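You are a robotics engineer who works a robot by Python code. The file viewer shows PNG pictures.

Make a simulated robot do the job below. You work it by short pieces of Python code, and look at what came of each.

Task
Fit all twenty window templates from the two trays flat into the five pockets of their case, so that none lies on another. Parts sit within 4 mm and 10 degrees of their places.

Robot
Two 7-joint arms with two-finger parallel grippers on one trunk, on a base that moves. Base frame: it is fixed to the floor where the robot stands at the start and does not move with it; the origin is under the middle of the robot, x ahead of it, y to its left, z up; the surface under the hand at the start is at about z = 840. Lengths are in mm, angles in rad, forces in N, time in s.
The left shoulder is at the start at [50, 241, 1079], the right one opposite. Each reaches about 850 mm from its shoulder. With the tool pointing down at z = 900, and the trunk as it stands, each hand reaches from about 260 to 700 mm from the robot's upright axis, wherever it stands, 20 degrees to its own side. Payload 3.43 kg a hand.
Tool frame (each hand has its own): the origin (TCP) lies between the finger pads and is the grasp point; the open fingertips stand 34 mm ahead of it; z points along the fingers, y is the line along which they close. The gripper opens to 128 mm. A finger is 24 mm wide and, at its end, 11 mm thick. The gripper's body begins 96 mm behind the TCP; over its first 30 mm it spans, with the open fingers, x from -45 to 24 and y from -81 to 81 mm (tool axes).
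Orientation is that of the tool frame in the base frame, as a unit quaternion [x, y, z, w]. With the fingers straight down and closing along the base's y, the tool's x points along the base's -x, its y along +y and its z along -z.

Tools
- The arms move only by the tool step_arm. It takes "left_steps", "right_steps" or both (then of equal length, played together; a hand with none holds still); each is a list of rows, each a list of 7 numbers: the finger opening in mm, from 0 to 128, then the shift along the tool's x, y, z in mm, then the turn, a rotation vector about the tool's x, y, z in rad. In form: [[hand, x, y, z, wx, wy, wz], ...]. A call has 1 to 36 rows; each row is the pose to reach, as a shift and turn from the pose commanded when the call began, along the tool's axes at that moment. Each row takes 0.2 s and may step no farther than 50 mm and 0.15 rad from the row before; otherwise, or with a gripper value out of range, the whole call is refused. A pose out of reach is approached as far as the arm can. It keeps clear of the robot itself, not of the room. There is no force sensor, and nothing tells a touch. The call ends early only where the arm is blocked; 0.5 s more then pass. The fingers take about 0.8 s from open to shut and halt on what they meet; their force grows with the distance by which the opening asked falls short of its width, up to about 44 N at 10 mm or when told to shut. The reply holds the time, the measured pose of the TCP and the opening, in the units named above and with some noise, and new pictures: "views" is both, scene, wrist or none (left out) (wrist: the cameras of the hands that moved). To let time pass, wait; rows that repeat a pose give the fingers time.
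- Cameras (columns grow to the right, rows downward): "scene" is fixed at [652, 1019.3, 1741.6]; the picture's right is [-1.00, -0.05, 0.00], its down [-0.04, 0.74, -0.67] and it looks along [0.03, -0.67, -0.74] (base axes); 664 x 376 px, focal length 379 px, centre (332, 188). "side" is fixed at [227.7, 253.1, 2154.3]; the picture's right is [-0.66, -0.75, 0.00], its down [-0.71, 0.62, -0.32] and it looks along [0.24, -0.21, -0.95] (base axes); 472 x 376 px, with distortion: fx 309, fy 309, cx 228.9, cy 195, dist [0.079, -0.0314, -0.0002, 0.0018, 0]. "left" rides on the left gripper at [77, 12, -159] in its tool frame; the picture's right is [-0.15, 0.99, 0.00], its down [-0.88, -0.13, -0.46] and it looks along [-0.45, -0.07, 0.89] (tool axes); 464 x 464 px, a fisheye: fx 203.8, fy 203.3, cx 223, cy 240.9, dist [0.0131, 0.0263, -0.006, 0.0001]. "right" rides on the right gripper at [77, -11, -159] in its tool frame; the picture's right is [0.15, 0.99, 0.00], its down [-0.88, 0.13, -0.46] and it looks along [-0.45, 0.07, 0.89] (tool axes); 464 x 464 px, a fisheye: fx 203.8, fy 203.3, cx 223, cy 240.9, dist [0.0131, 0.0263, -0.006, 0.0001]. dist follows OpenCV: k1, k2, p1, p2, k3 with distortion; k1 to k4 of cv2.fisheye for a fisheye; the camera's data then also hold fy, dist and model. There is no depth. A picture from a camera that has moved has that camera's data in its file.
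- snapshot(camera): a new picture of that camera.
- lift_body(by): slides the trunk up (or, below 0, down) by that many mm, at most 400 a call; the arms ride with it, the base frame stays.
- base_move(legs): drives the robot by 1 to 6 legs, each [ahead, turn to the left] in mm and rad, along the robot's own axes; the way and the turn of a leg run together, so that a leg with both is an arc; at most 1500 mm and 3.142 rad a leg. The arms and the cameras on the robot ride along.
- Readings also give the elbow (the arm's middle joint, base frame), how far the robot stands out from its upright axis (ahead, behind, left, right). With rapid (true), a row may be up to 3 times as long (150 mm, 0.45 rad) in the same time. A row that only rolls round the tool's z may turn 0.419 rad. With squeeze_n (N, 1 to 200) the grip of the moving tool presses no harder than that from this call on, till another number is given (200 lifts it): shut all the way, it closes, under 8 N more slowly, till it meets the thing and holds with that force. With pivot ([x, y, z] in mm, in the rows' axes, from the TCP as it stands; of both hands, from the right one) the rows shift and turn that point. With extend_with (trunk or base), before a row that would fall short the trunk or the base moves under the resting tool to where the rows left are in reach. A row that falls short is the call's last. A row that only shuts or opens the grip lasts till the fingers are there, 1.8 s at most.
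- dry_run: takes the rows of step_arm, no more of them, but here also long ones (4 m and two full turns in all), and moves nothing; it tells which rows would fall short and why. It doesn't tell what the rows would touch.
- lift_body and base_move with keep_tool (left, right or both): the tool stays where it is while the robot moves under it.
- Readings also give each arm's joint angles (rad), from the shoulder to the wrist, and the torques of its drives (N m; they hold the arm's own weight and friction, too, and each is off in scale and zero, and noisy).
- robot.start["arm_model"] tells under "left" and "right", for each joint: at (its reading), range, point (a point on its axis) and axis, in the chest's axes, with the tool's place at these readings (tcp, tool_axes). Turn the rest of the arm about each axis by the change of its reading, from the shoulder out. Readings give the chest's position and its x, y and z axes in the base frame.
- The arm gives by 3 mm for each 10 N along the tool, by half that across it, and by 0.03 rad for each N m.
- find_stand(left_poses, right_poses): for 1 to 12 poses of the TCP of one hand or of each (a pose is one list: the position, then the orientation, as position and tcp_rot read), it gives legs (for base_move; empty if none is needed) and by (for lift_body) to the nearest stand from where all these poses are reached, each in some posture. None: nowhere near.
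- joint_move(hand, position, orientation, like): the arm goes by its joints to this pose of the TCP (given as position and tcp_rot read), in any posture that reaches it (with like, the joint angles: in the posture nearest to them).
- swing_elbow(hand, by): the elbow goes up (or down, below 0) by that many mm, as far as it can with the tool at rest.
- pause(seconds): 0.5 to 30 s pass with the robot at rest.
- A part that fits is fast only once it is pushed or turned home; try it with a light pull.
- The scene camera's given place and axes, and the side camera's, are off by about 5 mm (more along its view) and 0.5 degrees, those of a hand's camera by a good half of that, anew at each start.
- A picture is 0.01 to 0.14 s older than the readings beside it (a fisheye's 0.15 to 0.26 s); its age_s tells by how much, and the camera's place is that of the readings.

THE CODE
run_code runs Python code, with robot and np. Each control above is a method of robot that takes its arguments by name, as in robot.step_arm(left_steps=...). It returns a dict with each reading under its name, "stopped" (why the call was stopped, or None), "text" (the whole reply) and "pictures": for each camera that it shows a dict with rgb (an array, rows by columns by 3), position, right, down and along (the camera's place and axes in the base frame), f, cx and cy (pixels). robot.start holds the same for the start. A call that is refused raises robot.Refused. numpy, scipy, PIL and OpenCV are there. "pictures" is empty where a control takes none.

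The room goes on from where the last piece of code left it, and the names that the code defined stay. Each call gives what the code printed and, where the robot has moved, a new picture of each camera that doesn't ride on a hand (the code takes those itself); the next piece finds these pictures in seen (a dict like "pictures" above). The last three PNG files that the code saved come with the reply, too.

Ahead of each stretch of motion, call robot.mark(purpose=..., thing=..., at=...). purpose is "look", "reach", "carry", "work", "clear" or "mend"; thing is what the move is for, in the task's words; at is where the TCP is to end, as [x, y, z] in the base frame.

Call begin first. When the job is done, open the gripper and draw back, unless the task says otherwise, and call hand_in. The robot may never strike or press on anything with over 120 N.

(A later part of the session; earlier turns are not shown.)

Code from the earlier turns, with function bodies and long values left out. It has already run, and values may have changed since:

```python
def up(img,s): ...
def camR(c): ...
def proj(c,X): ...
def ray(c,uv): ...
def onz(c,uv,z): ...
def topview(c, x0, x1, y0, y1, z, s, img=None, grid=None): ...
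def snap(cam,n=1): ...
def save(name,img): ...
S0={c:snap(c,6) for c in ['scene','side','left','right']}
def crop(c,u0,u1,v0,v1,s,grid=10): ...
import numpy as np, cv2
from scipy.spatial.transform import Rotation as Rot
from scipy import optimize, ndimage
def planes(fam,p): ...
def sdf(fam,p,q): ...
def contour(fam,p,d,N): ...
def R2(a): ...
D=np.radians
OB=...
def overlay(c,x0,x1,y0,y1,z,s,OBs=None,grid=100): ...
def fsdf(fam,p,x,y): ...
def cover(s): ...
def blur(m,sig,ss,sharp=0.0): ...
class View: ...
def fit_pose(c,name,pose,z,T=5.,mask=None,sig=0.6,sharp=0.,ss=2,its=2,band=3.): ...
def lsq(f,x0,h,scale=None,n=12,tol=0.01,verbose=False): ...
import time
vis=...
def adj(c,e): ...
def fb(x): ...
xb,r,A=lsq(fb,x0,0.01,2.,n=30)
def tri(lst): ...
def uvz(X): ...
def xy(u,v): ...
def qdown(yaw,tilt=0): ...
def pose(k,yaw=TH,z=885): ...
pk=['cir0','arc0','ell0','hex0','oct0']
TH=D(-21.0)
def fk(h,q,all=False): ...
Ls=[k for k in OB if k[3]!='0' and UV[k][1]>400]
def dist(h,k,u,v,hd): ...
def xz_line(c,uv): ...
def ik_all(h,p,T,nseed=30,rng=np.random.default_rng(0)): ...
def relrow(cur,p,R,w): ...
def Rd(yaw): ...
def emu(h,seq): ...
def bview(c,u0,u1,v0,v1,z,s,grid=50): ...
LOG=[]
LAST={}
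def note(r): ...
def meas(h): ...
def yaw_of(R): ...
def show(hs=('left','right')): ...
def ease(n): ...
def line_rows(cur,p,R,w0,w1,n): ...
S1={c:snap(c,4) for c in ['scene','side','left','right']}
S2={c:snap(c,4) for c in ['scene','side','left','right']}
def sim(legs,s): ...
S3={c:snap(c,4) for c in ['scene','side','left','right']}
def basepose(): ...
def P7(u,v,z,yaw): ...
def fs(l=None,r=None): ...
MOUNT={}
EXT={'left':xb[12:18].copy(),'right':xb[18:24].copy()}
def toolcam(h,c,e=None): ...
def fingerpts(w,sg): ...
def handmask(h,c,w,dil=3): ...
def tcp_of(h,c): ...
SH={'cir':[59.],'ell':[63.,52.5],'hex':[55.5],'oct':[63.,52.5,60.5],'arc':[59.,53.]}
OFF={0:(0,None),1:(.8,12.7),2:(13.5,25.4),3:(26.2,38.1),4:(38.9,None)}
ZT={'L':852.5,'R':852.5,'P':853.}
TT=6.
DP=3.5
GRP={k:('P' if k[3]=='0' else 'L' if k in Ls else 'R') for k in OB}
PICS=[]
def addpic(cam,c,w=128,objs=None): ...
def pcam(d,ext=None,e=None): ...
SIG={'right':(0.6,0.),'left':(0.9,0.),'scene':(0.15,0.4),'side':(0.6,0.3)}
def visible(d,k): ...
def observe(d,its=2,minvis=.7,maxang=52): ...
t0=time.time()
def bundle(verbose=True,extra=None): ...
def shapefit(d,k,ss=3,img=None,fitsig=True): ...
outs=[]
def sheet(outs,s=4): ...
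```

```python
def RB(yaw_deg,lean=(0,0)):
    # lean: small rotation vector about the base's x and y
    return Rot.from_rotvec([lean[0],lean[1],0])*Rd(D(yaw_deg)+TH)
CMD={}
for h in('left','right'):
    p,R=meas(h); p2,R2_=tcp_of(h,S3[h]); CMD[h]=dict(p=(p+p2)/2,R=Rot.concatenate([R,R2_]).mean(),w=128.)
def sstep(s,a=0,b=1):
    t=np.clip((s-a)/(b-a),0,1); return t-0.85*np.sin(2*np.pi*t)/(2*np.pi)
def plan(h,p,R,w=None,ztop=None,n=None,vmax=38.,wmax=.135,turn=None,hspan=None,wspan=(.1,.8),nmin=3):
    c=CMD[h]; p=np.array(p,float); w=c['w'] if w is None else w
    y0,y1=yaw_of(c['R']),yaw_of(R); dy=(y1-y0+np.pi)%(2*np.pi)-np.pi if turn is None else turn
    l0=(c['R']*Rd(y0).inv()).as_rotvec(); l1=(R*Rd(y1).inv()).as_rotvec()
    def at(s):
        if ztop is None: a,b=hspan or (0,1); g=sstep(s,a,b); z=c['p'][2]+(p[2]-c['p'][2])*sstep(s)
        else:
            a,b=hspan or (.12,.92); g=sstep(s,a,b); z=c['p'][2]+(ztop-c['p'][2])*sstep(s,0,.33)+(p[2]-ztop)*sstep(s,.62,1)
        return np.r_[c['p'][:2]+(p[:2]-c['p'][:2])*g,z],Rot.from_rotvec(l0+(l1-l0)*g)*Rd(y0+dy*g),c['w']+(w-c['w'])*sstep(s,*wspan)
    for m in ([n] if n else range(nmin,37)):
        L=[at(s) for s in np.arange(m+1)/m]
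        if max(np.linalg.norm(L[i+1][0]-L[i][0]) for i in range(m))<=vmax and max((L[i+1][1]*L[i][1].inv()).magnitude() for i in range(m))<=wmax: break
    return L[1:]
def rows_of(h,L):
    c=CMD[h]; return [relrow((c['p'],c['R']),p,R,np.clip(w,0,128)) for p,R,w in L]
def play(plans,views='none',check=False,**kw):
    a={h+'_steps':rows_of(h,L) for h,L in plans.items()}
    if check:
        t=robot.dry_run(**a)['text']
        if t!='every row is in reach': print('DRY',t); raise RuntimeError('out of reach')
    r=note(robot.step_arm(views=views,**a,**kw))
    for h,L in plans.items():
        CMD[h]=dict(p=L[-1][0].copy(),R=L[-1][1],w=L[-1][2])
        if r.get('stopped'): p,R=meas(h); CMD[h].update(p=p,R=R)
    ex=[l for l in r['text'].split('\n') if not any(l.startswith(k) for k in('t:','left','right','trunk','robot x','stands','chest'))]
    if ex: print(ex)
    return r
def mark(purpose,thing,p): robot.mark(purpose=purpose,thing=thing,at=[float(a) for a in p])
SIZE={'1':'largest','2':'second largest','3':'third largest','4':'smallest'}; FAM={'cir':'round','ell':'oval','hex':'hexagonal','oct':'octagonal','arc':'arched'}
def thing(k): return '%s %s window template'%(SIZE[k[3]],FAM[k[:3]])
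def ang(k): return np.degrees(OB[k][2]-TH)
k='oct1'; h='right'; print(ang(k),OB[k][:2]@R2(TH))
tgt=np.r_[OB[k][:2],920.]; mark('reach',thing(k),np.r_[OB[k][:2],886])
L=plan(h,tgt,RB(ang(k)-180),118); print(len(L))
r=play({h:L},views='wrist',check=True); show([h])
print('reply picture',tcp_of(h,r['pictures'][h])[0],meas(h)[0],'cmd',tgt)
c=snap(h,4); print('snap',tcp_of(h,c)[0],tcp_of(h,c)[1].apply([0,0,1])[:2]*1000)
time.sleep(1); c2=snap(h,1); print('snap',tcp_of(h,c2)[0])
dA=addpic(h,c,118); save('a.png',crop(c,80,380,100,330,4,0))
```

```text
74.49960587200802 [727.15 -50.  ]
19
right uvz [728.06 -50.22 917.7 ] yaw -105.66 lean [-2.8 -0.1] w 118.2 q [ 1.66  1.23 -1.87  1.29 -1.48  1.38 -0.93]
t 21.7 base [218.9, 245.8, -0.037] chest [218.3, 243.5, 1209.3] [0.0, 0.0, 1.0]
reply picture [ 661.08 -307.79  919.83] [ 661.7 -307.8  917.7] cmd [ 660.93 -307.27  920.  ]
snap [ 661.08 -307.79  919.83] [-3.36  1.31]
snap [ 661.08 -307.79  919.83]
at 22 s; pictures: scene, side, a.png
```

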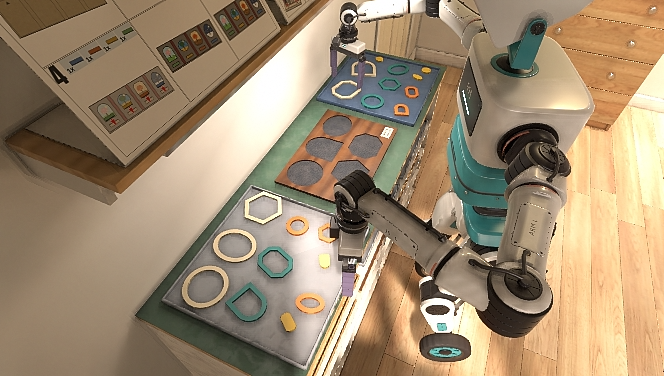

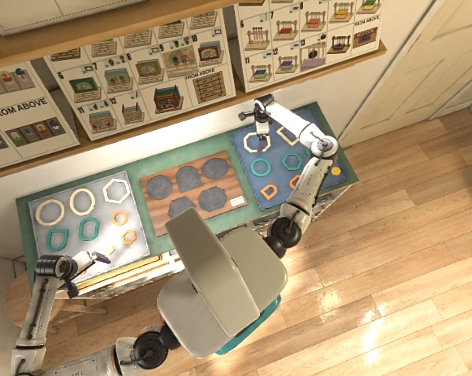

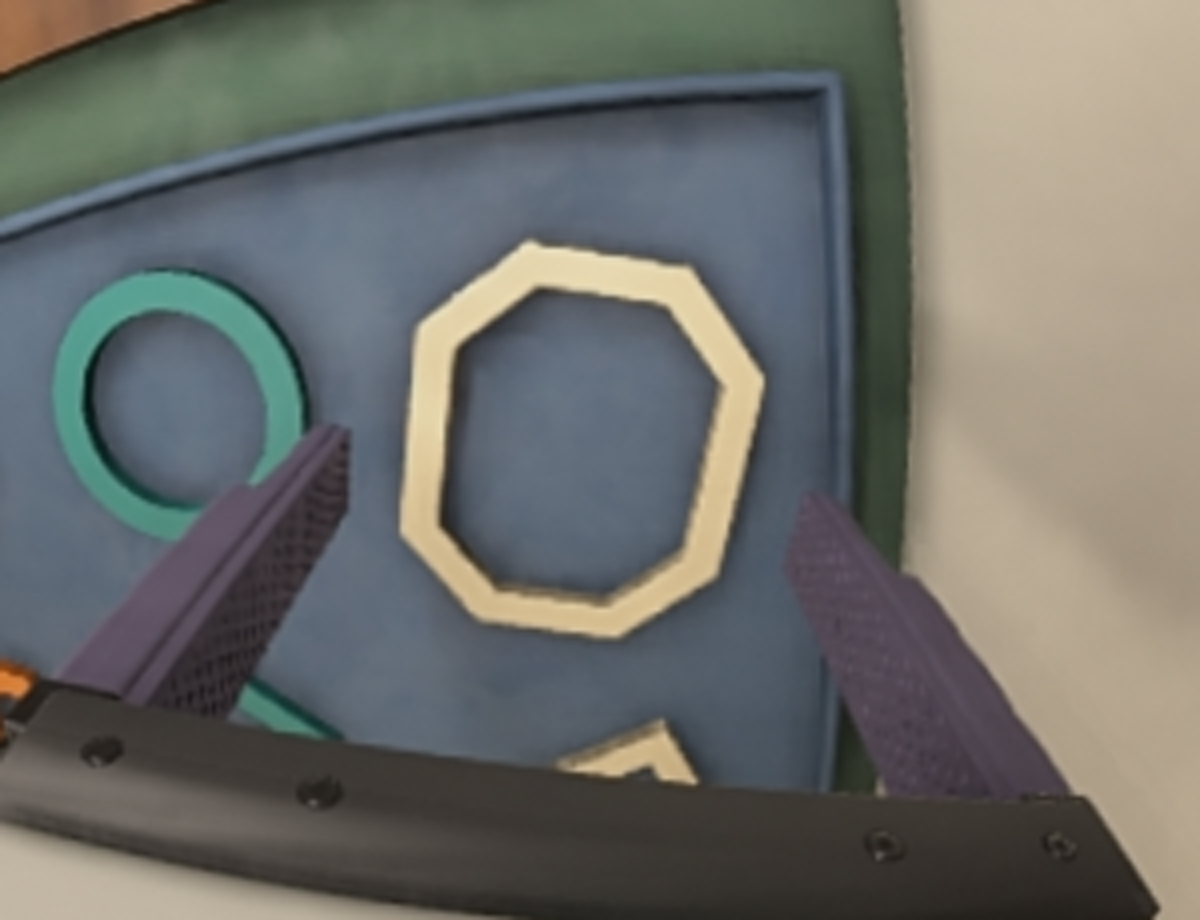

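```python
src3='''
def ycc(a):
    Y=0.299*a[...,0]+0.587*a[...,1]+0.114*a[...,2]; return np.stack([Y,0.564*(a[...,2]-Y),0.713*(a[...,0]-Y)],-1)
def iycc(a):
    R=a[...,0]+a[...,2]/0.713; B=a[...,0]+a[...,1]/0.564; return np.stack([R,(a[...,0]-0.299*R-0.114*B)/0.587,B],-1)
def hats(th,K):
    if K==1: return np.ones((len(th),1))
    t=(th/(2*np.pi)*K)[:,None]-np.arange(K); t=np.abs((t+K/2)%K-K/2); return np.maximum(0,1-t)
def item(k,x,y,a,z,tilt=(0,0),held=False,**kw):
    d=dict(k=k,x=x,y=y,a=a,z=z,tx=tilt[0],ty=tilt[1],held=held,T=(DP if k[3]=='0' else TT),d0=OFF[int(k[3])][0],d1=OFF[int(k[3])][1],p=list(SH[k[:3]])); d.update(kw); return d
class Scene:
    """prisms round one spot, rendered into one picture; items in order: pocket, lying parts, held part"""
    def __init__(s,c,items,mask,psf,ss=2,band=3.):
        s.c=c; s.ss=ss; s.psf=psf; s.band=band; uv=[]
        for it in items:
            q,_,_=contour(it['k'][:3],it['p'],it['d0'],60); w=q@R2(it['a']).T+[it['x'],it['y']]
            for zz in (it['z'],it['z']-it['T']): uv.append(proj(c,np.c_[w,np.full(60,zz)]))
        uv=np.vstack(uv); H,W=c['rgb'].shape[:2]; pad=int(band)+7
        s.u0,s.v0=np.maximum(np.floor(uv.min(0)).astype(int)-pad,0); s.u1,s.v1=np.minimum(np.ceil(uv.max(0)).astype(int)+pad,[W,H])
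        us=s.u0+(np.arange((s.u1-s.u0)*ss)+.5)/ss-.5; vs=s.v0+(np.arange((s.v1-s.v0)*ss)+.5)/ss-.5
        U,V=np.meshgrid(us,vs); s.d=ray(c,np.stack([U,V],-1)).reshape(U.shape+(3,)).astype(np.float32)
        s.rgb=c['rgb'][s.v0:s.v1,s.u0:s.u1].astype(np.float32); s.img=ycc(s.rgb)
        s.mask=np.ones(s.img.shape[:2],bool) if mask is None else mask[s.v0:s.v1,s.u0:s.u1]
        s.cache={}; s.select(items)
    def cut(s,it,dz):
        key=(it['k'],it['x'],it['y'],it['a'],it['z'],it['tx'],it['ty'],it['d0'],it['d1'],tuple(it['p']),dz)
        if key in s.cache: return s.cache[key]
        if len(s.cache)>60: s.cache.clear()
        M=Rot.from_rotvec([it['tx'],it['ty'],0]).as_matrix()@Rot.from_rotvec([0,0,it['a']]).as_matrix()
        d=s.d@M.astype(np.float32); o=((s.c['position']-np.array([it['x'],it['y'],it['z']]))@M).astype(np.float32)
        t=(np.float32(dz)-o[2])/d[...,2]; x=o[0]+t*d[...,0]; y=o[1]+t*d[...,1]
        f=fsdf(it['k'][:3],it['p'],x,y).astype(np.float32)
        gy,gx=np.gradient(f); g=np.maximum(cv2.blur(np.hypot(gx,gy),(3,3)),1e-3)*1.3
        out=np.clip(.5-(f+it['d0'])/g,0,1); inn=np.clip(.5-(f+it['d1'])/g,0,1) if it['d1'] is not None else 0*out
        s.cache[key]=(out,inn,f,x,y); return s.cache[key]
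    def classes(s,items):
        L=[]  # front to back
        free=np.ones(s.d.shape[:2],np.float32)
        def add(m,K,nm):
            nonlocal free
            v=np.minimum(m,free); L.append((v,K,nm)); free=free-v
        def addc(cum,K,nm):
            # cum: coverage of all that is in front, this class included
            nonlocal free
            v=np.clip(free-(1-cum),0,1); L.append((v,K,nm)); free=free-v
        pk=[i for i in items if i['k'][3]=='0']; held=[i for i in items if i['held']]; ly=[i for i in items if i['k'][3]!='0' and not i['held']]
        for it in held:
            ot,i_t=s.cut(it,0)[:2]; ob,ib=s.cut(it,-it['T'])[:2]
            addc(ot-i_t,8,'top'); addc(np.maximum(ot,ob)-np.minimum(i_t,ib),-16,'wall')
        front=1-free
        cum=0*free
        for it in ly:
            ot,i_t=s.cut(it,0)[:2]; cum=np.minimum(cum+ot-i_t,1); addc(np.maximum(cum,front),8,'top')
        if pk:
            P=pk[0]; po=s.cut(P,0)[0]
            if ly:
                it=ly[0]; ot=s.cut(it,0)[0]; om=s.cut(it,min(P['z']-it['z'],0))[0]
                if it['k'][3]=='1': po=np.maximum(po,np.maximum(ot,om))
            cum=np.minimum(cum+1-po,1); addc(np.maximum(cum,front),24,'case')
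            if ly: it=ly[-1]; fl=np.minimum(s.cut(it,0)[1],s.cut(it,-it['T'])[1]); inn=s.cut(it,0)[1]; fd=-(s.cut(it,-it['T'])[2]+(it['d1'] or 99))
            else: fl=np.minimum(po,s.cut(P,-P['T'])[0]); inn=po; fd=-s.cut(P,-P['T'])[2]
            for it in ly:
                addc(np.maximum(np.maximum(cum,1-s.cut(it,0)[0]),1-free),-16,'gap')
            addc(np.maximum(1-fl,front),-16,'wall'); bg=free
            L.append((bg,12,'floor')); L.append((bg*np.exp(-np.maximum(fd,0)/3),-8,'halo'))
        elif ly:
            it=ly[0]; ot,i_t=s.cut(it,0)[:2]; ob,ib,fb=s.cut(it,-it['T'])[:3]
            addc(np.maximum(np.maximum(ot,ob)-i_t,1-free),-16,'wall')
            if it['d1'] is not None: addc(np.maximum(np.maximum(ot,ob)-np.minimum(i_t,ib),1-free),-16,'wall')
            ins=free*ot; out=free-ins
            L.append((out,16,'bg')); L.append((out*np.exp(-np.maximum(fb+it['d0'],0)/3),-8,'halo'))
            if it['d1'] is not None: L.append((ins,12,'bg')); L.append((ins*np.exp(-np.maximum(-fb-it['d1'],0)/3),-8,'halo'))
        else:
            ins=free*s.cut(held[0],0)[0]; L.append((free-ins,32,'bg')); L.append((ins,24,'bg'))
        return L
    def select(s,items):
        L=[l for l in s.classes(items) if l[2]!='halo']
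        lab=np.argmax(np.stack([blur(l[0],0.05,s.ss) for l in L]),0); e=ndimage.maximum_filter(lab,2)!=ndimage.minimum_filter(lab,2)
        s.w=(ndimage.distance_transform_edt(~e)<=s.band)&s.mask
        x,y=s.cut(items[-1],0)[3:5]; s.th=np.arctan2(blur(y,.05,s.ss),blur(x,.05,s.ss))[s.w]; s.H={}
    def resid(s,items,psf=None,full=False):
        sy,sh,sc=s.psf if psf is None else psf
        L=s.classes(items); AY=[];AC=[];reg=[]
        for m,K,nm in L:
            n=abs(K)
            if n not in s.H: s.H[n]=np.c_[np.ones(len(s.th)),hats(s.th,n)].astype(np.float32)
            b=blur(m,sy,s.ss,sh); AY.append(b[s.w][:,None]*s.H[n]); AC.append(cv2.GaussianBlur(b,(0,0),max(sc,.05))[s.w][:,None]*s.H[n])
            reg+=[0.3 if nm=='halo' else 1e-3]+[.5 if nm=='halo' else 0.1]*n
        Y=s.img[s.w].astype(float); out=np.zeros_like(Y)
        for A,ch in((np.hstack(AY).astype(float),[0]),(np.hstack(AC).astype(float),[1,2])):
            out[:,ch]=A@np.linalg.solve(A.T@A+np.diag(reg),A.T@Y[:,ch])
        if full:
            o=s.img.copy(); o[s.w]=out; o=iycc(o); return np.hstack([s.rgb,o,128+4*(s.rgb-o)])
        return (Y-out).ravel()
STEP={'x':1,'y':1,'z':1,'a':.02,'tx':.02,'ty':.02,'T':1,'d0':1,'d1':1,'p0':1,'p1':1,'p2':1}
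def fit_items(c,items,free,mask,psf,ss=2,coarse=True,fitpsf=False,band=3.,prior=None):
    """free: list of (indices of items, key); prior: dict index in free -> sigma"""
    def app(items,e):
        o=[dict(i,p=list(i['p'])) for i in items]
        for (ix,key),v in zip(free,e):
            for i in np.atleast_1d(ix):
                if key[0]=='p': o[i]['p'][int(key[1])]+=v
                else: o[i][key]=o[i][key]+v*STEP[key]
        return o
    n=len(free); tot=np.zeros(n); psf=np.array(psf,float)
    pw=np.array([ 30./(prior or {}).get(i,30.) for i in range(n)])
    for rnd in ([0,1] if coarse else [1]):
        S=Scene(c,items,mask,psf,ss,band+(1.5 if rnd==0 else 0))
        if S.w.sum()<40: return None
        ps=psf+[.6,0,0] if rnd==0 else psf; fp=fitpsf and rnd==1
        f=lambda e: np.r_[S.resid(app(items,e[:n]),ps+(e[n:]*[.1,.2,.2] if fp else 0)),(tot+e[:n])*pw,e[n:]]
        e,r,A=lsq(f,np.zeros(n+3*fp),0.05,6.,n=6 if rnd==0 else 12,tol=.05 if rnd==0 else .01)
        items=app(items,e[:n]); tot=tot+e[:n]
        if fp: psf=psf+e[n:]*[.1,.2,.2]
    rms=np.sqrt(np.mean(r**2))
    return dict(items=items,rms=rms,psf=psf,sd=3*rms*np.sqrt(np.diag(np.linalg.inv(A+1e-6*np.eye(len(A))))),img=S.resid(items,psf,True),d=tot)
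'''
exec(src3)
PSF={'right':[.5,0.,.9],'left':[.9,0.,.9],'scene':[.15,.4,.8],'side':[.6,.3,.8]}
def ob_item(k,**kw): return item(k,OB[k][0],OB[k][1],OB[k][2],ZT[GRP[k]],**kw)
def shape2(d,k,fitpsf=True):
    fr=[(0,'x'),(0,'y'),(0,'T'),(0,'d0')]+([] if k[:3]=='cir' else [(0,'a')])+([(0,'d1')] if k[3] in'123' else [])+([(0,'p0')] if k[:3] in('ell','oct','arc') else [])+([(0,'p2')] if k[:3]=='oct' else [])
    o=fit_items(pcam(d),[ob_item(k)],fr,d['mask'],PSF[d['cam']],ss=3,fitpsf=fitpsf); it=o['items'][0]
    print(k,'dxy',o['d'][:2],'T %.2f d0 %.2f d1 %.2f'%(it['T'],it['d0'],it['d1'] or 0),'p',np.array(it['p']),'ang %.2f'%np.degrees(it['a']-TH),'psf',o['psf'],'rms %.2f'%o['rms'],'sd',o['sd'][:4]); return o
t0=time.time()
os_=[shape2(dA,k) for k in('oct1','cir2')]+[shape2(PICS[5],k) for k in('hex2','oct3','arc3','cir4')]+[shape2(PICS[7],k) for k in pk]
print(time.time()-t0)
save('a.png',sheet([o['img'] for o in os_[:2]],4)); save('b.png',sheet([o['img'] for o in os_[6:9]],4))
```

```text
oct1 dxy [ 0.41 -1.06] T 6.90 d0 1.50 d1 13.16 p [62.44 52.5  60.84] ang 74.08 psf [0.72 0.44 1.07] rms 3.31 sd [0.02 0.02 0.3  0.02]
cir2 dxy [1.28 0.17] T 6.77 d0 13.74 d1 25.59 p [59.] ang 21.00 psf [0.56 0.26 1.13] rms 1.66 sd [0.02 0.02 0.15 0.02]
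hex2 dxy [-0.33  0.11] T 3.77 d0 14.14 d1 25.39 p [55.5] ang 13.47 psf [0.74 0.48 1.  ] rms 1.48 sd [0.05 0.04 0.32 0.05]
oct3 dxy [ 0.07 -0.07] T 7.42 d0 27.22 d1 38.50 p [62.55 52.5  61.  ] ang 111.71 psf [0.74 0.4  1.  ] rms 1.72 sd [0.03 0.03 1.24 0.05]
arc3 dxy [0.37 0.21] T 6.13 d0 26.19 d1 38.46 p [58.99 53.  ] ang -70.15 psf [0.56 0.33 1.2 ] rms 2.05 sd [0.03 0.03 0.59 0.04]
cir4 dxy [-0.05 -0.19] T 8.47 d0 38.95 d1 0.00 p [59.] ang 21.00 psf [0.57 0.47 1.23] rms 1.80 sd [0.04 0.04 0.45 0.03]
cir0 dxy [0.24 0.14] T 4.71 d0 -0.09 d1 0.00 p [59.] ang 21.00 psf [ 0.23 -0.09  1.11] rms 2.10 sd [0.06 0.07 0.21 0.06]
arc0 dxy [-0.36 -0.17] T 1.10 d0 0.45 d1 0.00 p [58.74 53.  ] ang 0.09 psf [0.62 0.15 1.21] rms 2.59 sd [0.06 0.06 0.16 0.06]
ell0 dxy [ 0.21 -0.06] T 4.77 d0 0.70 d1 0.00 p [63.87 52.5 ] ang 90.28 psf [0.64 0.56 1.19] rms 2.12 sd [0.09 0.07 0.97 0.1 ]
hex0 dxy [0.17 0.21] T 4.62 d0 -0.10 d1 0.00 p [55.5] ang 30.11 psf [0.31 0.2  1.18] rms 1.86 sd [0.03 0.03 0.14 0.02]
oct0 dxy [0.06 0.38] T 3.50 d0 0.55 d1 0.00 p [62.5  52.5  60.96] ang 90.06 psf [0.47 0.25 1.14] rms 2.37 sd [0.04 0.06 0.6  0.07]
50.92684531211853
at 22 s; pictures: a.png, b.png
```

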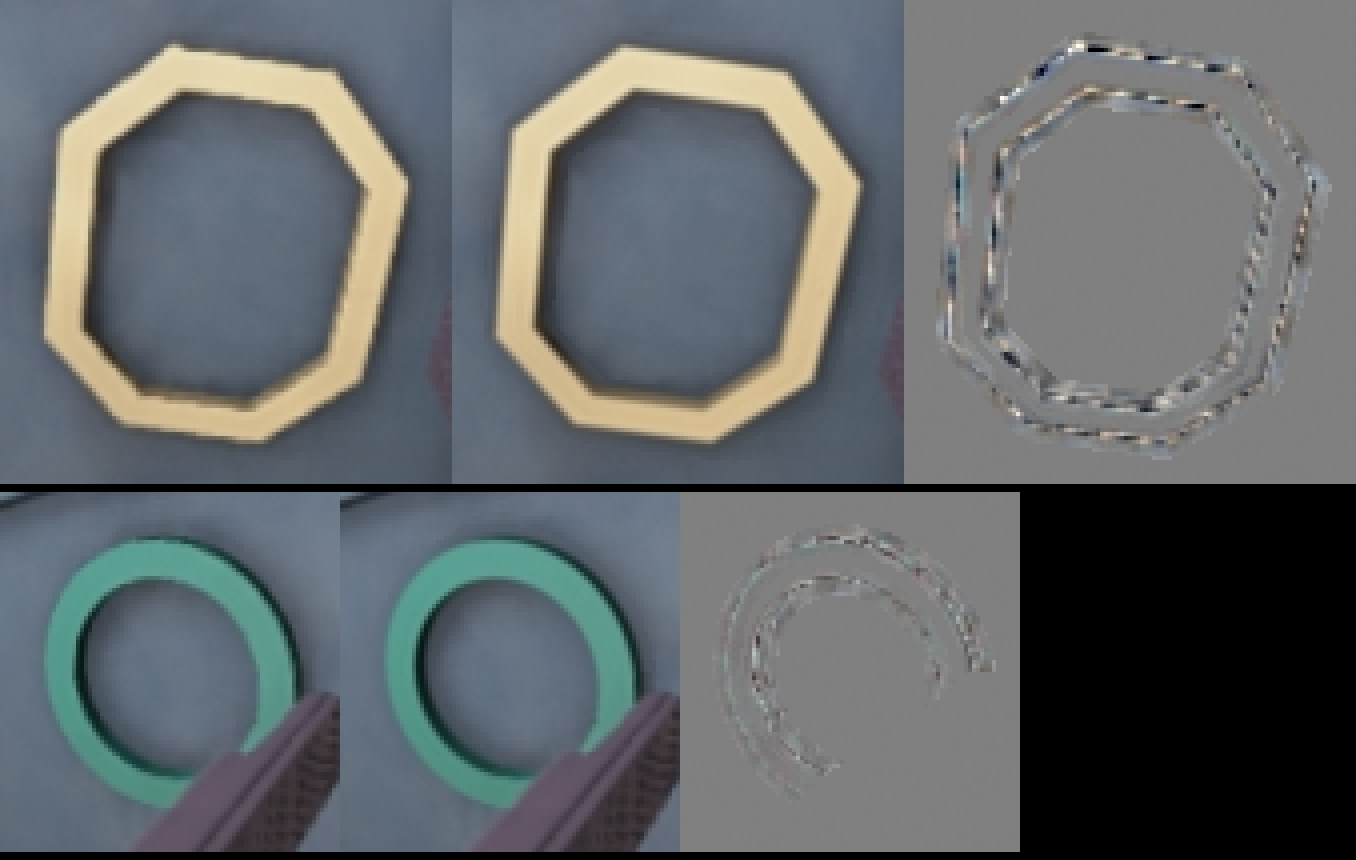

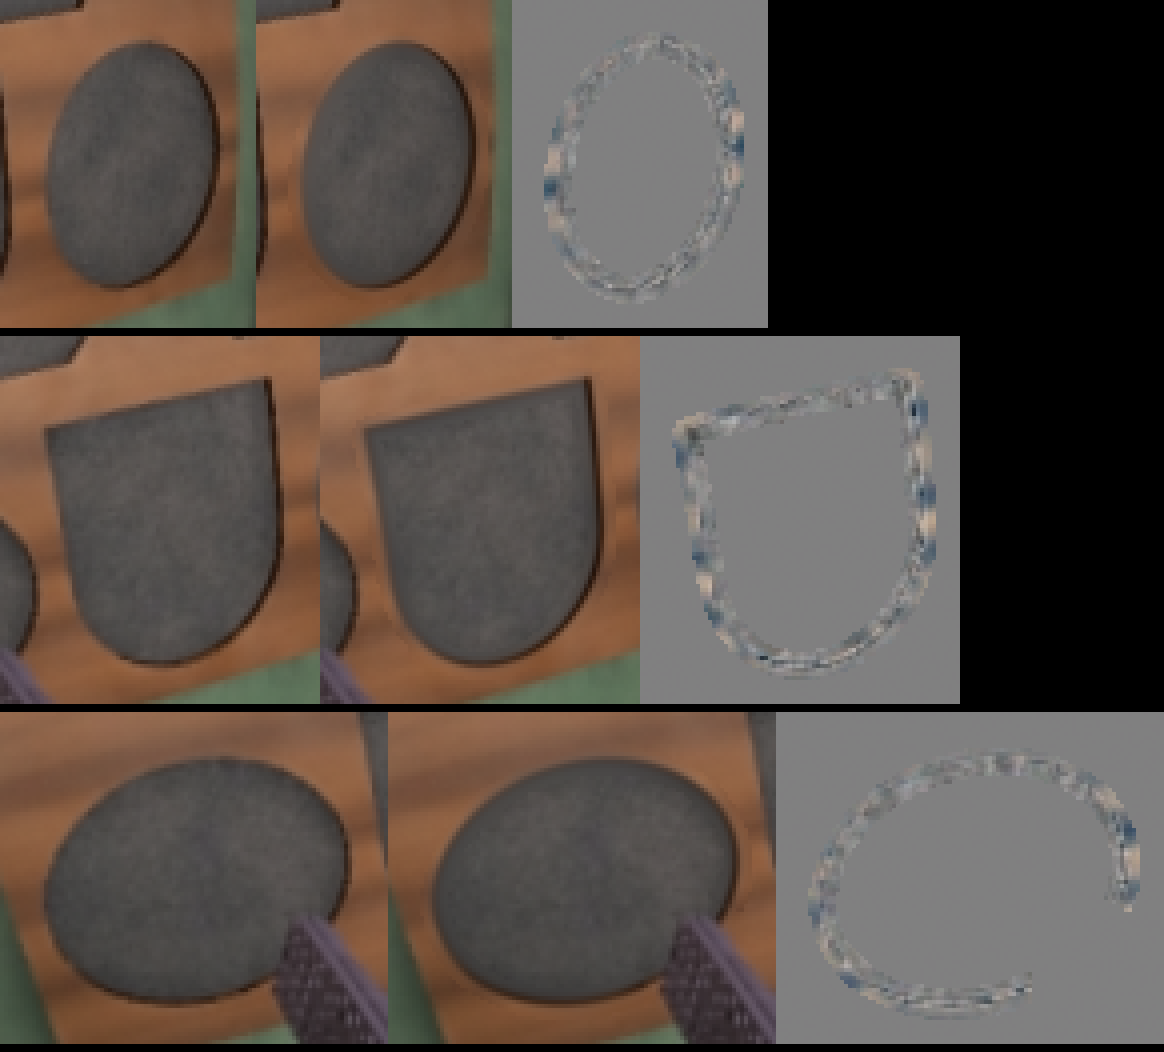

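```python
SH={'cir':[59.1],'ell':[63.2,52.0],'hex':[55.6],'oct':[61.95,51.95,60.4],'arc':[58.9,53.]}
OFF={0:(0,None),1:(1.,12.75),2:(13.75,25.5),3:(26.5,38.25),4:(39.25,None)}; TT=6.9; DP=4.7
PSF['right']=[.58,.33,1.12]
o=shape2(PICS[6],'ell3'); o=shape2(PICS[6],'oct4'); o=shape2(PICS[2],'oct3');o=shape2(PICS[0],'cir1');o=shape2(PICS[0],'arc2');o=shape2(PICS[0],'hex0');o=shape2(PICS[1],'cir1');o=shape2(PICS[1],'arc2')
def posefree(k,i=0): return [(i,'x'),(i,'y')]+([] if k[:3]=='cir' else [(i,'a')])
def observe(d,minvis=.7,maxang=52,coarse=False):
    c=pcam(d)
    for k in (d['objs'] or OB):
        f,a=visible(d,k)
        if f<minvis or (a>maxang and d['mask'] is not None): continue
        o=fit_items(c,[ob_item(k)],posefree(k),d['mask'],PSF[d['cam']],coarse=coarse)
        if o is None: continue
        it=o['items'][0]; X=np.array([it['x'],it['y'],it['z']])
        d['obs'][k]=dict(uv=proj(c,X),ang=it['a'],rms=o['rms'],dxy=X[:2]-OB[k][:2],dist=np.linalg.norm(X-c['position']))
```

```text
ell3 dxy [0.39 0.28] T 4.59 d0 25.83 d1 38.89 p [62.81 52.  ] ang 14.78 psf [0.95 0.3  1.08] rms 2.00 sd [0.08 0.05 0.48 0.08]
oct4 dxy [-0.02  0.04] T 5.28 d0 38.52 d1 0.00 p [62.36 51.95 59.7 ] ang -34.61 psf [1.24 1.28 1.17] rms 1.41 sd [0.21 0.16 0.79 0.13]
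oct3 dxy [ 0.19 -0.26] T 6.63 d0 25.88 d1 38.53 p [61.81 51.95 60.44] ang 112.16 psf [0.86 0.15 1.05] rms 0.97 sd [0.06 0.11 0.5  0.1 ]
cir1 dxy [ 0.13 -0.15] T 6.85 d0 1.06 d1 13.03 p [59.1] ang 21.00 psf [0.08 1.26 1.2 ] rms 4.32 sd [0.04 0.04 0.47 0.04]
arc2 dxy [-0.05  0.1 ] T 5.15 d0 13.87 d1 25.44 p [59. 53.] ang 160.45 psf [0.01 0.56 1.08] rms 3.24 sd [0.07 0.11 0.4  0.11]
hex0 dxy [ 0.04 -0.17] T 2.85 d0 0.19 d1 0.00 p [55.6] ang 30.13 psf [0.14 0.73 1.1 ] rms 3.82 sd [0.08 0.18 0.27 0.12]
cir1 dxy [0.73 0.22] T 6.50 d0 1.25 d1 12.75 p [59.1] ang 21.00 psf [0.34 0.81 1.35] rms 2.63 sd [0.14 0.11 0.77 0.13]
arc2 dxy [-0.62 -0.22] T 2.19 d0 13.90 d1 25.51 p [59.06 53.  ] ang 161.06 psf [ 0.33 -0.06  1.16] rms 1.90 sd [0.22 0.11 0.39 0.21]
at 22 s; pictures: none, as the robot has not moved
```

```python
PSF['left']=[.9,.25,1.1]; PSF['scene']=[.08,.8,1.12]; PSF['side']=[.34,.4,1.25]
PICS[1]['objs']=[k for k in PICS[1]['objs'] if k!='hex4']
t0=time.time()
for d in PICS:
    observe(d,coarse=d is dA)
print(time.time()-t0)
bundle()
for k in OB: print(k,OB[k][:2]@R2(TH),round(ang(k),2))
c=pcam(dA); tp,tR=tcp_of('right',dA['c']); print(tR.inv().apply(np.r_[OB['oct1'][:2],ZT['R']]-tp))
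s=10; outs=[]
tc=toolcam('right',dA['c'])
for sg,(u0,v0) in [(-1,(140,198)),(1,(268,215))]:
    o=crop(dA['c'],u0,u0+45,v0,v0+55,s,0)
    for pts in ([[12,59*sg,34],[-12,59*sg,34]],[[12,59*sg,34],[12,70*sg,34]],[[-12,59*sg,34],[-12,59*sg,0]],[[12,59*sg,34],[12,59*sg,0]]):
        uv=(proj(tc,pts)-[u0,v0]+.5)*s; cv2.line(o,tuple(uv[0].astype(int)),tuple(uv[1].astype(int)),(0,255,0),1)
    outs.append(o)
save('a.png',np.hstack(outs))
```

```text
20.17562437057495
scene [ 3.04  0.61 -0.43  6.42 -0.69  4.1 ] [2.52 2.46 3.25 1.74 1.79 1.97]
side [ 0.66  1.02  7.72 -0.03 -4.46 -1.37] [2.92 3.35 2.82 2.42 2.03 1.59]
left [ 3.21  0.25  4.15  2.55 -0.14  2.56] [1.62 1.7  2.07 2.95 2.39 2.1 ]
right [ 0.44  0.55 -6.07 -0.92 -0.06  1.66] [0.83 1.28 2.03 2.47 1.68 1.74]
{'L': np.float64(855.0120601127891), 'R': np.float64(855.0054414886762), 'P': np.float64(854.2070110639545)} [2.28 2.28 2.28] rms 0.42736759269991675
[('left', [0.2, 0.1, -0.1, 0.4, -0.1, 0.3]), ('right', [-0.3, -0.2, -0.3, -0.3, 1.1, -1.1]), ('right', [0.4, -0.3, -0.2, -0.5, -0.6, 1.0]), ('left', [0.0, -0.0, 0.3, -0.1, 0.1, 0.0]), ('right', [0.0, 0.4, 0.3, 0.6, -0.3, -1.0]), ('right', [-0.0, 0.1, 0.0, 0.1, -0.1, 1.3])]
cir0 [667.49 439.71] 21.0
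arc0 [667.5  308.02] 0.04
ell0 [668.05 177.85] 89.97
hex0 [534.79 377.85] 30.12
oct0 [535.08 237.85] 89.98
oct1 [727.95 -51.36] 74.16
arc1 [ 721.49 -230.19] -68.56
cir2 [602.89 -18.35] 21.0
hex2 [ 579.97 -162.81] 13.37
ell2 [ 580.8  -284.76] 50.18
arc3 [483.04 -12.88] -70.25
oct3 [ 479.73 -143.05] 111.78
ell4 [ 488.04 -258.86] -19.05
cir4 [ 468.19 -326.06] 21.0
hex4 [ 684.41 -329.97] 107.64
hex1 [716.75 619.97] 60.51
ell1 [718.97 767.84] 0.33
cir1 [717.82 901.69] 21.0
arc2 [590.79 897.14] 160.48
oct2 [591.67 766.98] -19.53
cir3 [592.95 636.98] 21.0
hex3 [500.4  623.26] 59.49
ell3 [455.26 833.23] 14.84
arc4 [471.99 710.85] 121.24
oct4 [481.18 897.49] -34.88
[-0.7   0.94 64.83]
at 22 s; pictures: a.png
```

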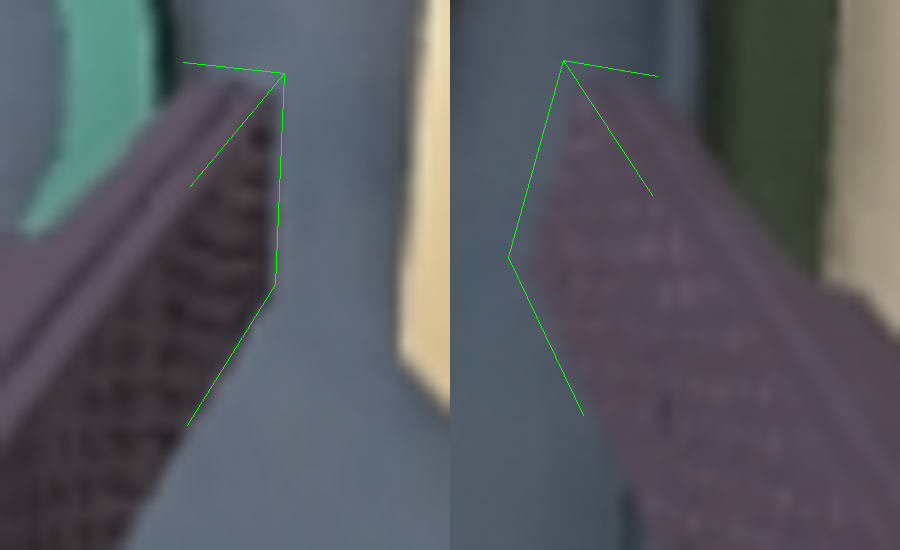

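```python
ERR={}
def look(h,n=4):
    c=snap(h,n); p,R=tcp_of(h,c); ERR[h]=(p-CMD[h]['p'],R*CMD[h]['R'].inv()); c['tp'],c['tR']=p,R; c['w']=LAST[h+'_width']; return c
def comp(h,p,R):
    e=ERR.get(h,(np.zeros(3),Rot.identity())); return np.array(p)-e[0],e[1].inv()*R
def perr(h): print(h,'err',ERR[h][0].round(2),(ERR[h][1].as_rotvec()*1000).round(1))
h='right'; k='oct1'; c=look(h,1); perr(h)
p,R=comp(h,np.r_[OB[k][:2],878.5],RB(ang(k)-180))
L=plan(h,p,R,114,n=8,hspan=(0,.6),wspan=(0,.5))
r=play({h:L}); show([h]); cT=look(h); perr(h); print(cT['tp'],cT['tR'].apply([0,0,1])[:2]*1000,LAST['right_joint torques'],LOG[-2]['right_joint torques'])
dT=dict(cam=h,c=cT,w=114,e=np.zeros(6),mask=handmask(h,cT,114))
o=fit_items(pcam(dT),[ob_item(k,d0=1.0,d1=12.7)],posefree(k)+[(0,'z')],dT['mask'],PSF[h]); print(o['d'],o['rms'])
o=fit_items(pcam(dA),[ob_item(k,d0=1.0,d1=12.7)],posefree(k)+[(0,'z')],dA['mask'],PSF[h]); print(o['d'],o['rms'])
save('a.png',crop(cT,130,340,130,310,6,0))
```

```text
right err [ 0.15 -0.52 -0.17] [ 1.3  3.4 -2.2]
right uvz [728.37 -51.6  880.  ] yaw -105.51 lean [1.3 1.5] w 114.0 q [ 1.56  1.21 -1.88  1.26 -1.47  1.27 -0.94]
t 23.5 base [218.9, 245.8, -0.037] chest [218.1, 243.7, 1209.4] [-0.0002, 0.0002, 1.0]
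right err [ 1.2  -0.01  1.07] [1.5 1.9 2.9]
[ 662.24 -308.32  879.73] [1.5  0.19] [6.89, -0.26, 6.92, -0.01, -0.01, -0.13, 0.08] [7.77, -1.37, 8.22, -0.36, 0.1, -0.07, 0.03]
[ 0.45  1.26  0.54 -0.25] 4.21880626883366
[-0.1  -0.16  0.01 -0.32] 3.4761557453730196
at 24 s; pictures: scene, side, a.png
```

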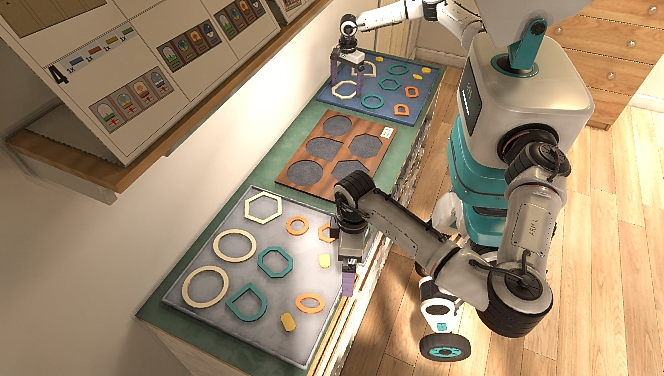

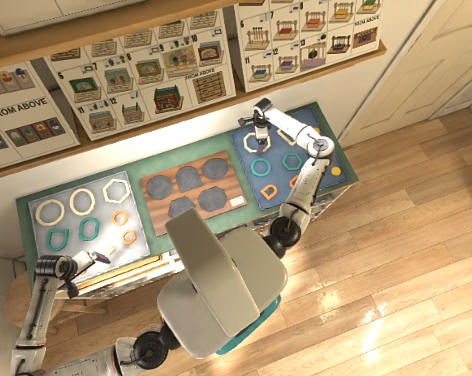

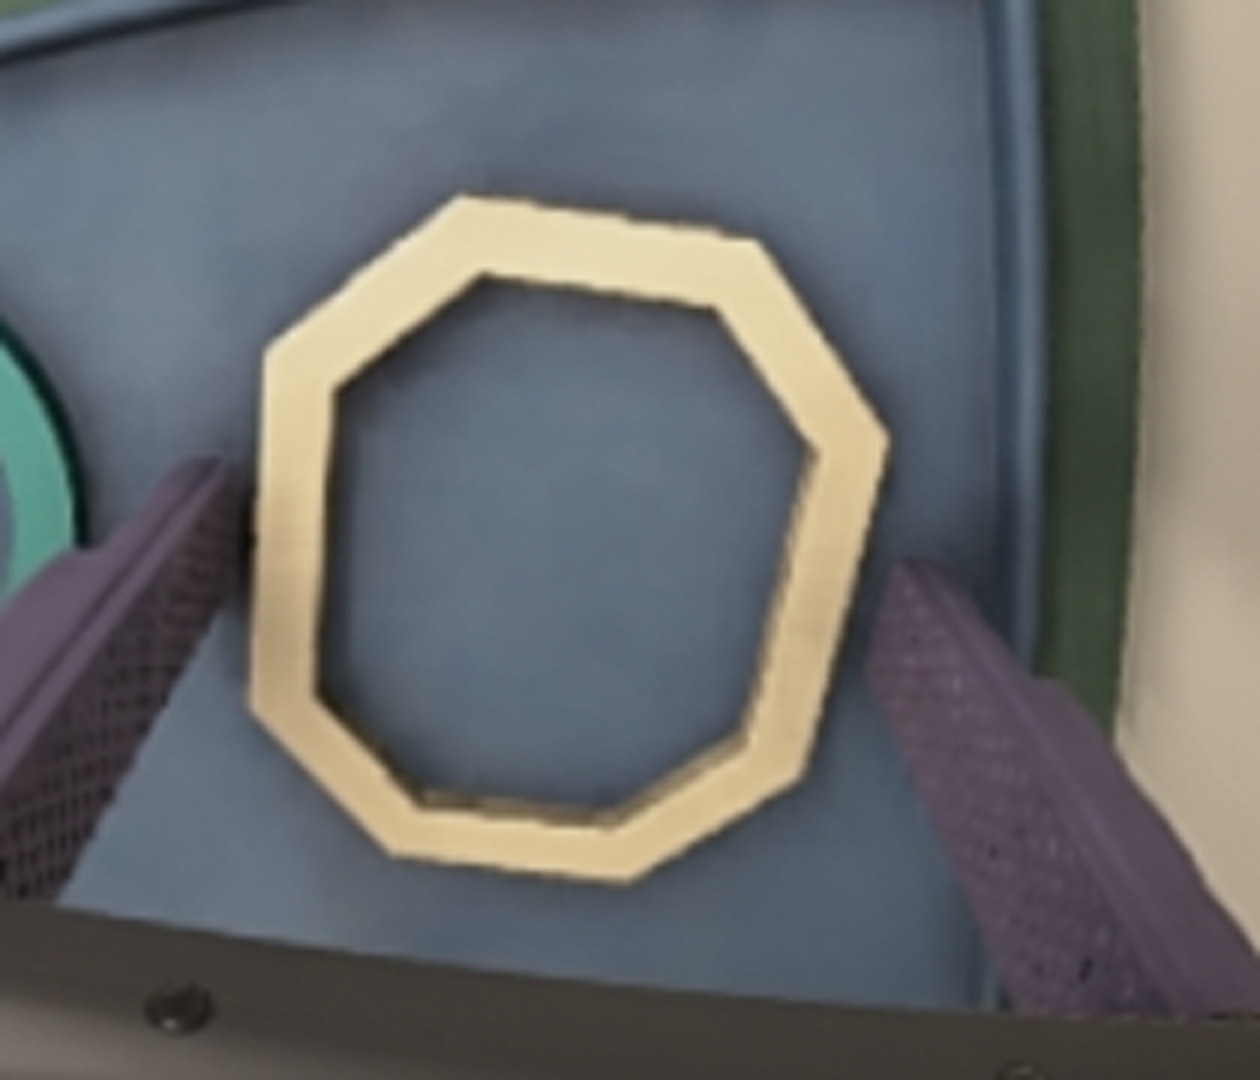

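```python
def nudge(h,dp,w=None,n=2,dR=None,**kw):
    c=CMD[h]; R=c['R'] if dR is None else dR*c['R']
    return play({h:plan(h,c['p']+np.array(dp,float),R,w,n=n,wspan=(0,.5))},**kw)
def incam(h,c,it):
    # pose of an item in the tool frame of the picture
    return c['tR'].inv().apply(np.array([it['x'],it['y'],it['z']])-c['tp']), np.degrees((it['a']-yaw_of(c['tR'])+np.pi/2)%np.pi-np.pi/2)
def full6(k): return posefree(k)+[(0,'z'),(0,'tx'),(0,'ty')]
def m6(h,c,k,it=None,free=None):
    o=fit_items(adj(c,EXT[h]),[it or ob_item(k)],free or full6(k),handmask(h,c,c['w']),PSF[h]); it=o['items'][0]
    nrm=c['tR'].inv().apply(Rot.from_rotvec([it['tx'],it['ty'],0]).apply([0,0,-1]))
    print(k,'in tool',*incam(h,c,it),'normal',(nrm[:2]*1000).round(1),'rms %.2f'%o['rms']); return o
dA['c']['tp'],dA['c']['tR']=tcp_of(h,dA['c']); dA['c']['w']=118
m6(h,dA['c'],k); m6(h,cT,k)
r=nudge(h,[0,0,-2]); show([h]); cT2=look(h); perr(h); print(cT2['tp'],LAST['right_joint torques'])
o=m6(h,cT2,k)
```

```text
oct1 in tool [-0.7   1.01 65.03] -0.25943895767875536 normal [ 3.3 -2. ] rms 3.48
oct1 in tool [ 0.27 -0.94 24.8 ] 0.33004577468946417 normal [ 0.9 -5. ] rms 4.26
right uvz [728.24 -51.55 880.  ] yaw -105.51 lean [0. 0.] w 113.9 q [ 1.56  1.21 -1.88  1.25 -1.47  1.27 -0.94]
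t 24.0 base [218.8, 245.8, -0.037] chest [217.8, 243.9, 1209.4] [-0.0005, 0.0005, 1.0]
right err [ 1.23 -0.01  3.03] [0.9 2.4 3.1]
[ 662.27 -308.32  879.69] [5.44, -0.77, 5.92, -0.28, 0.4, -0.22, -0.04]
oct1 in tool [ 0.26 -0.92 24.77] 0.3109170497927983 normal [ 1.6 -3.7] rms 4.34
at 24 s; pictures: scene, side
```

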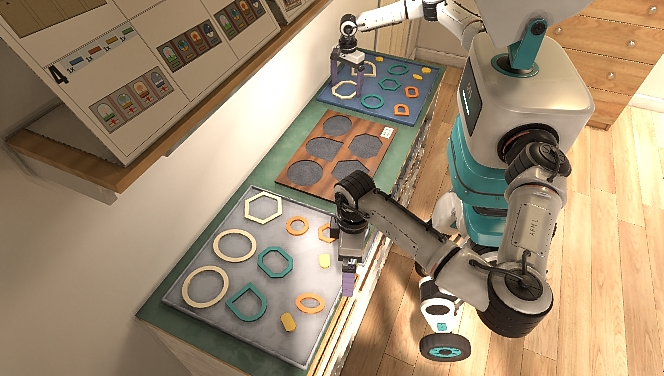

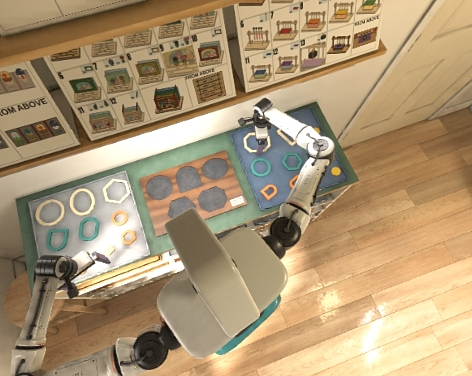

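```python
SQ=18
c=CMD[h]; p=c['p'].copy(); p[2]=882.7
L=plan(h,p,c['R'],114,n=2)+[(p,c['R'],0.)]
r=play({h:L},squeeze_n=SQ); show([h]); cG=look(h); perr(h); print(cG['tp'])
o=m6(h,cG,k)
save('a.png',crop(cG,130,340,130,310,6,0))
```

```text
right uvz [727.97 -51.11 884.2 ] yaw -105.51 lean [2.8 0.1] w 101.3 q [ 1.57  1.22 -1.87  1.26 -1.48  1.28 -0.94]
t 25.9 base [218.9, 245.8, -0.037] chest [218.2, 243.6, 1209.3] [0.0, 0.0001, 1.0]
right err [ 0.75 -1.32 -0.1 ] [1.3 0.5 5. ]
[ 661.8  -309.63  882.6 ]
oct1 in tool [ 0.15  0.56 27.52] -0.04487940846696095 normal [ 2.2 -6.2] rms 4.11
at 26 s; pictures: scene, side, a.png
```

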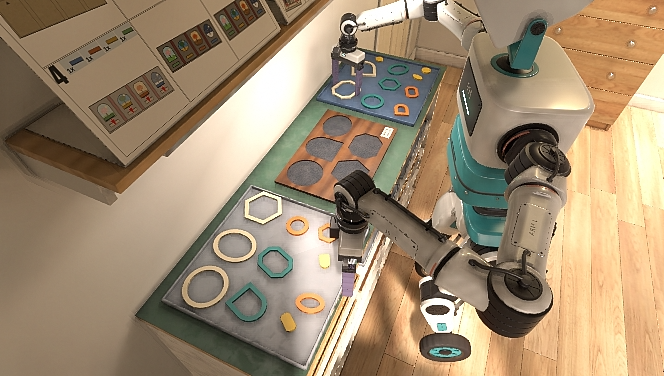

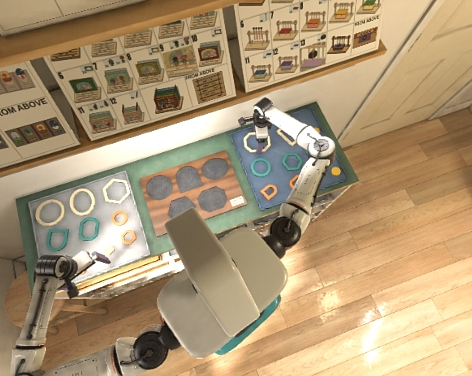

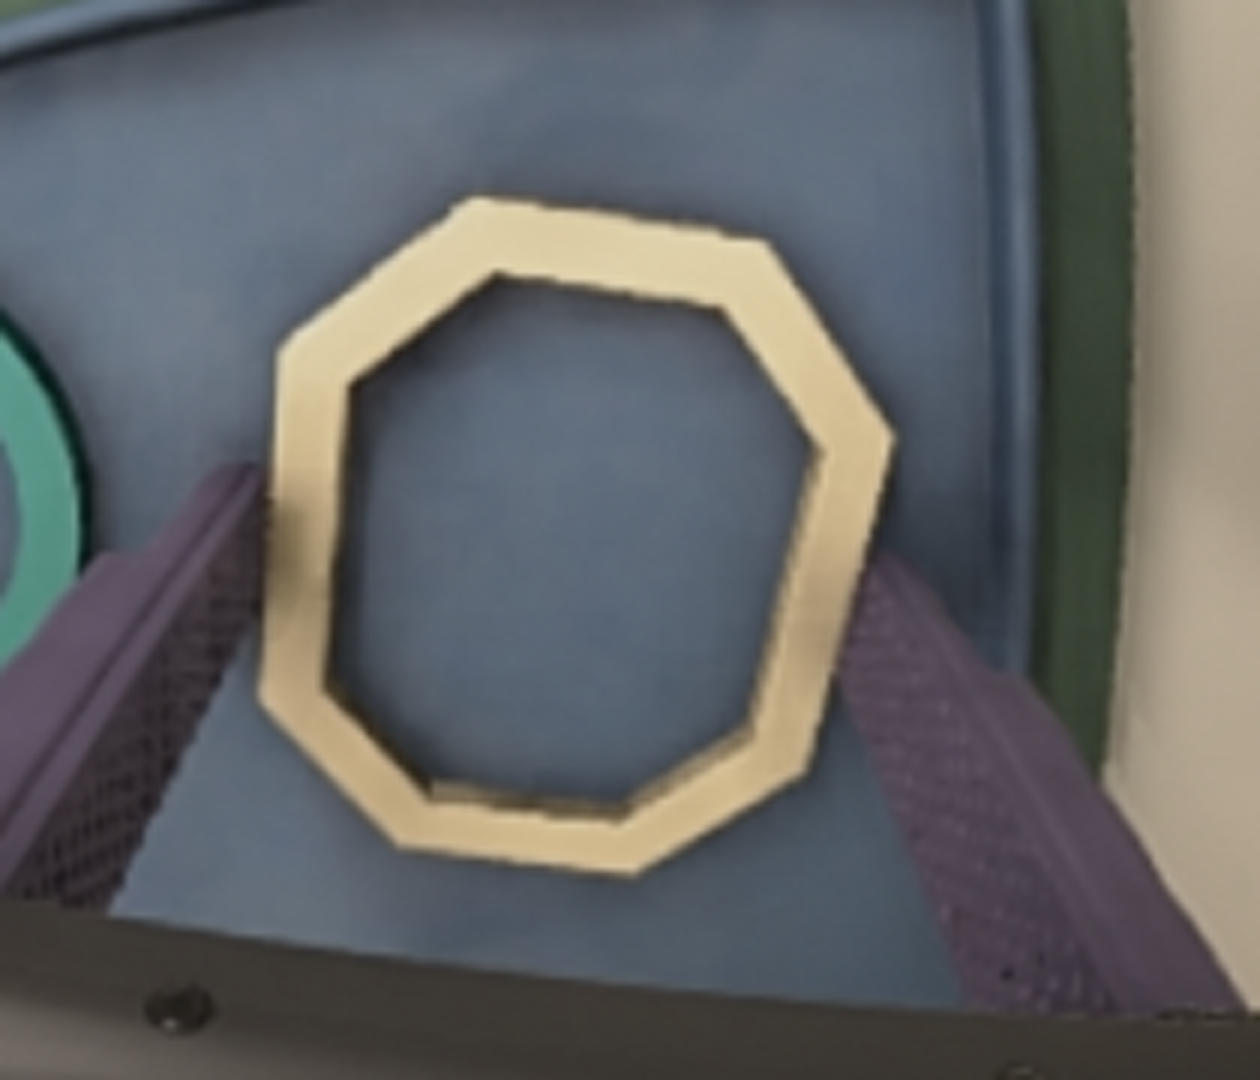

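```python
FIX=[]
def camcoords(h,c,it):
    cc=adj(c,EXT[h]); return cc['R']@(np.array([it['x'],it['y'],it['z']])-cc['position'])
oT=m6(h,cT2,k); FIX.append((h,camcoords(h,cT2,oT['items'][0]),2,34-TT,.1))
FIX.append((h,camcoords(h,cG,o['items'][0]),1,0.,.1))
def extra(x):
    r=[]
    for hh,Xc,ax,val,sg in FIX:
        i=2 if hh=='left' else 3; tc=toolcam(hh,S0[hh],x[6*i:6*i+6]); r.append(((tc['position']+Xc@tc['R'])[ax]-val)/sg)
    return np.array(r)
bundle(extra=extra)
print('contact TCP z by the map',ZT['R']-TT+34)
oG=m6(h,cG,k)
HELD={}
def setheld(h,c,it):
    M=Rot.from_rotvec([it['tx'],it['ty'],0])*Rot.from_rotvec([0,0,it['a']])
    HELD[h]=dict(k=it['k'],p=c['tR'].inv().apply(np.array([it['x'],it['y'],it['z']])-c['tp']),R=c['tR'].inv()*M)
setheld(h,cG,oG['items'][0]); print(HELD[h]['p'])
```

```text
oct1 in tool [ 0.26 -0.92 24.77] 0.3109170497927983 normal [ 1.6 -3.7] rms 4.34
scene [ 2.92  1.25  1.36  6.83 -0.98  4.15] [2.49 2.27 3.02 1.7  1.77 1.97]
side [ 1.11  1.04 10.05  0.43 -4.43 -1.54] [2.9  3.34 2.12 2.4  2.03 1.57]
left [ 2.7  -0.48  5.97  1.9  -0.31  2.39] [1.54 1.58 1.28 2.89 2.38 2.09]
right [-0.17 -0.31 -3.94 -1.46 -0.24  1.53] [0.35 0.94 0.36 2.44 1.64 1.74]
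{'L': np.float64(852.8550954079741), 'R': np.float64(852.8454733469213), 'P': np.float64(852.0399635558105)} [0.78 0.76 0.8 ] rms 0.4337006324411804
[('left', [0.2, 0.0, -0.0, 0.4, -0.1, 0.3]), ('right', [-0.2, -0.2, -0.3, -0.5, 0.9, -1.3]), ('right', [0.5, -0.3, -0.3, -0.6, -0.8, 1.0]), ('left', [-0.0, -0.1, 0.3, -0.1, 0.1, 0.0]), ('right', [0.1, 0.4, 0.2, 0.7, -0.2, -1.1]), ('right', [0.2, 0.3, 0.1, 0.4, -0.4, 1.6])]
contact TCP z by the map 879.9454733469213
oct1 in tool [-0.03  0.01 29.82] -0.05075821439253155 normal [ 3.1 -5.9] rms 4.10
[-0.03  0.01 29.82]
at 26 s; pictures: none, as the robot has not moved
```

```python
NEST={f:[] for f in FAM}   # placed parts by family
def tool_for(h,x,y,a,ztop,yaw_hint):
    H=HELD[h]; R0=Rd(0); da=yaw_of((R0*H['R'])*Rot.from_rotvec([0,0,np.pi]))  # part angle at tool yaw 0
    sym={'cir':None,'hex':np.pi/3,'oct':np.pi,'ell':np.pi,'arc':2*np.pi}[H['k'][:3]]
    yh=D(yaw_hint)+TH
    yaw=yh if sym is None else yh+((a-da-yh+sym/2)%sym-sym/2)
    R=Rd(yaw); return np.array([x,y,ztop])-R.apply(H['p']),R
def held_item(h,c):
    H=HELD[h]; X=c['tp']+c['tR'].apply(H['p']); M=c['tR']*H['R']; n=M.apply([0,0,1]); t=np.array([-n[1],n[0]])
    ex=(Rot.from_rotvec([t[0],t[1],0]).inv()*M).apply([1,0,0])
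    return item(H['k'],X[0],X[1],np.arctan2(ex[1],ex[0]),X[2],t,True)
mark('carry',thing(k),np.r_[OB['oct0'][:2],886.5])
ERR[h]=(np.array([.4,-.7,-.1]),Rot.from_rotvec([.001,.002,.001]))
p,R=tool_for(h,*OB['oct0'],ZT['P']+TT+6,-90); print(uvz(p),np.degrees(yaw_of(R)-TH))
L=plan(h,*comp(h,p,R),ztop=925,vmax=36); print(len(L))
r=play({h:L},check=True); show([h]); cH=look(h); perr(h)
save('a.png',crop(cH,40,440,20,320,3,0))
```

```text
[534.98 237.44 894.76] -89.9671163504293
23
right uvz [534.03 238.41 893.8 ] yaw -90.19 lean [ 4.9 -3.4] w 101.3 q [ 1.65  0.86 -1.93  2.12 -1.68  1.29  0.02]
t 31.0 base [218.9, 245.8, -0.037] chest [218.2, 243.7, 1205.2] [0.0001, 0.0002, 1.0]
right err [ 1.13  0.49 -0.72] [-2.6 -0.2 -4.1]
at 31 s; pictures: scene, side, a.png
```

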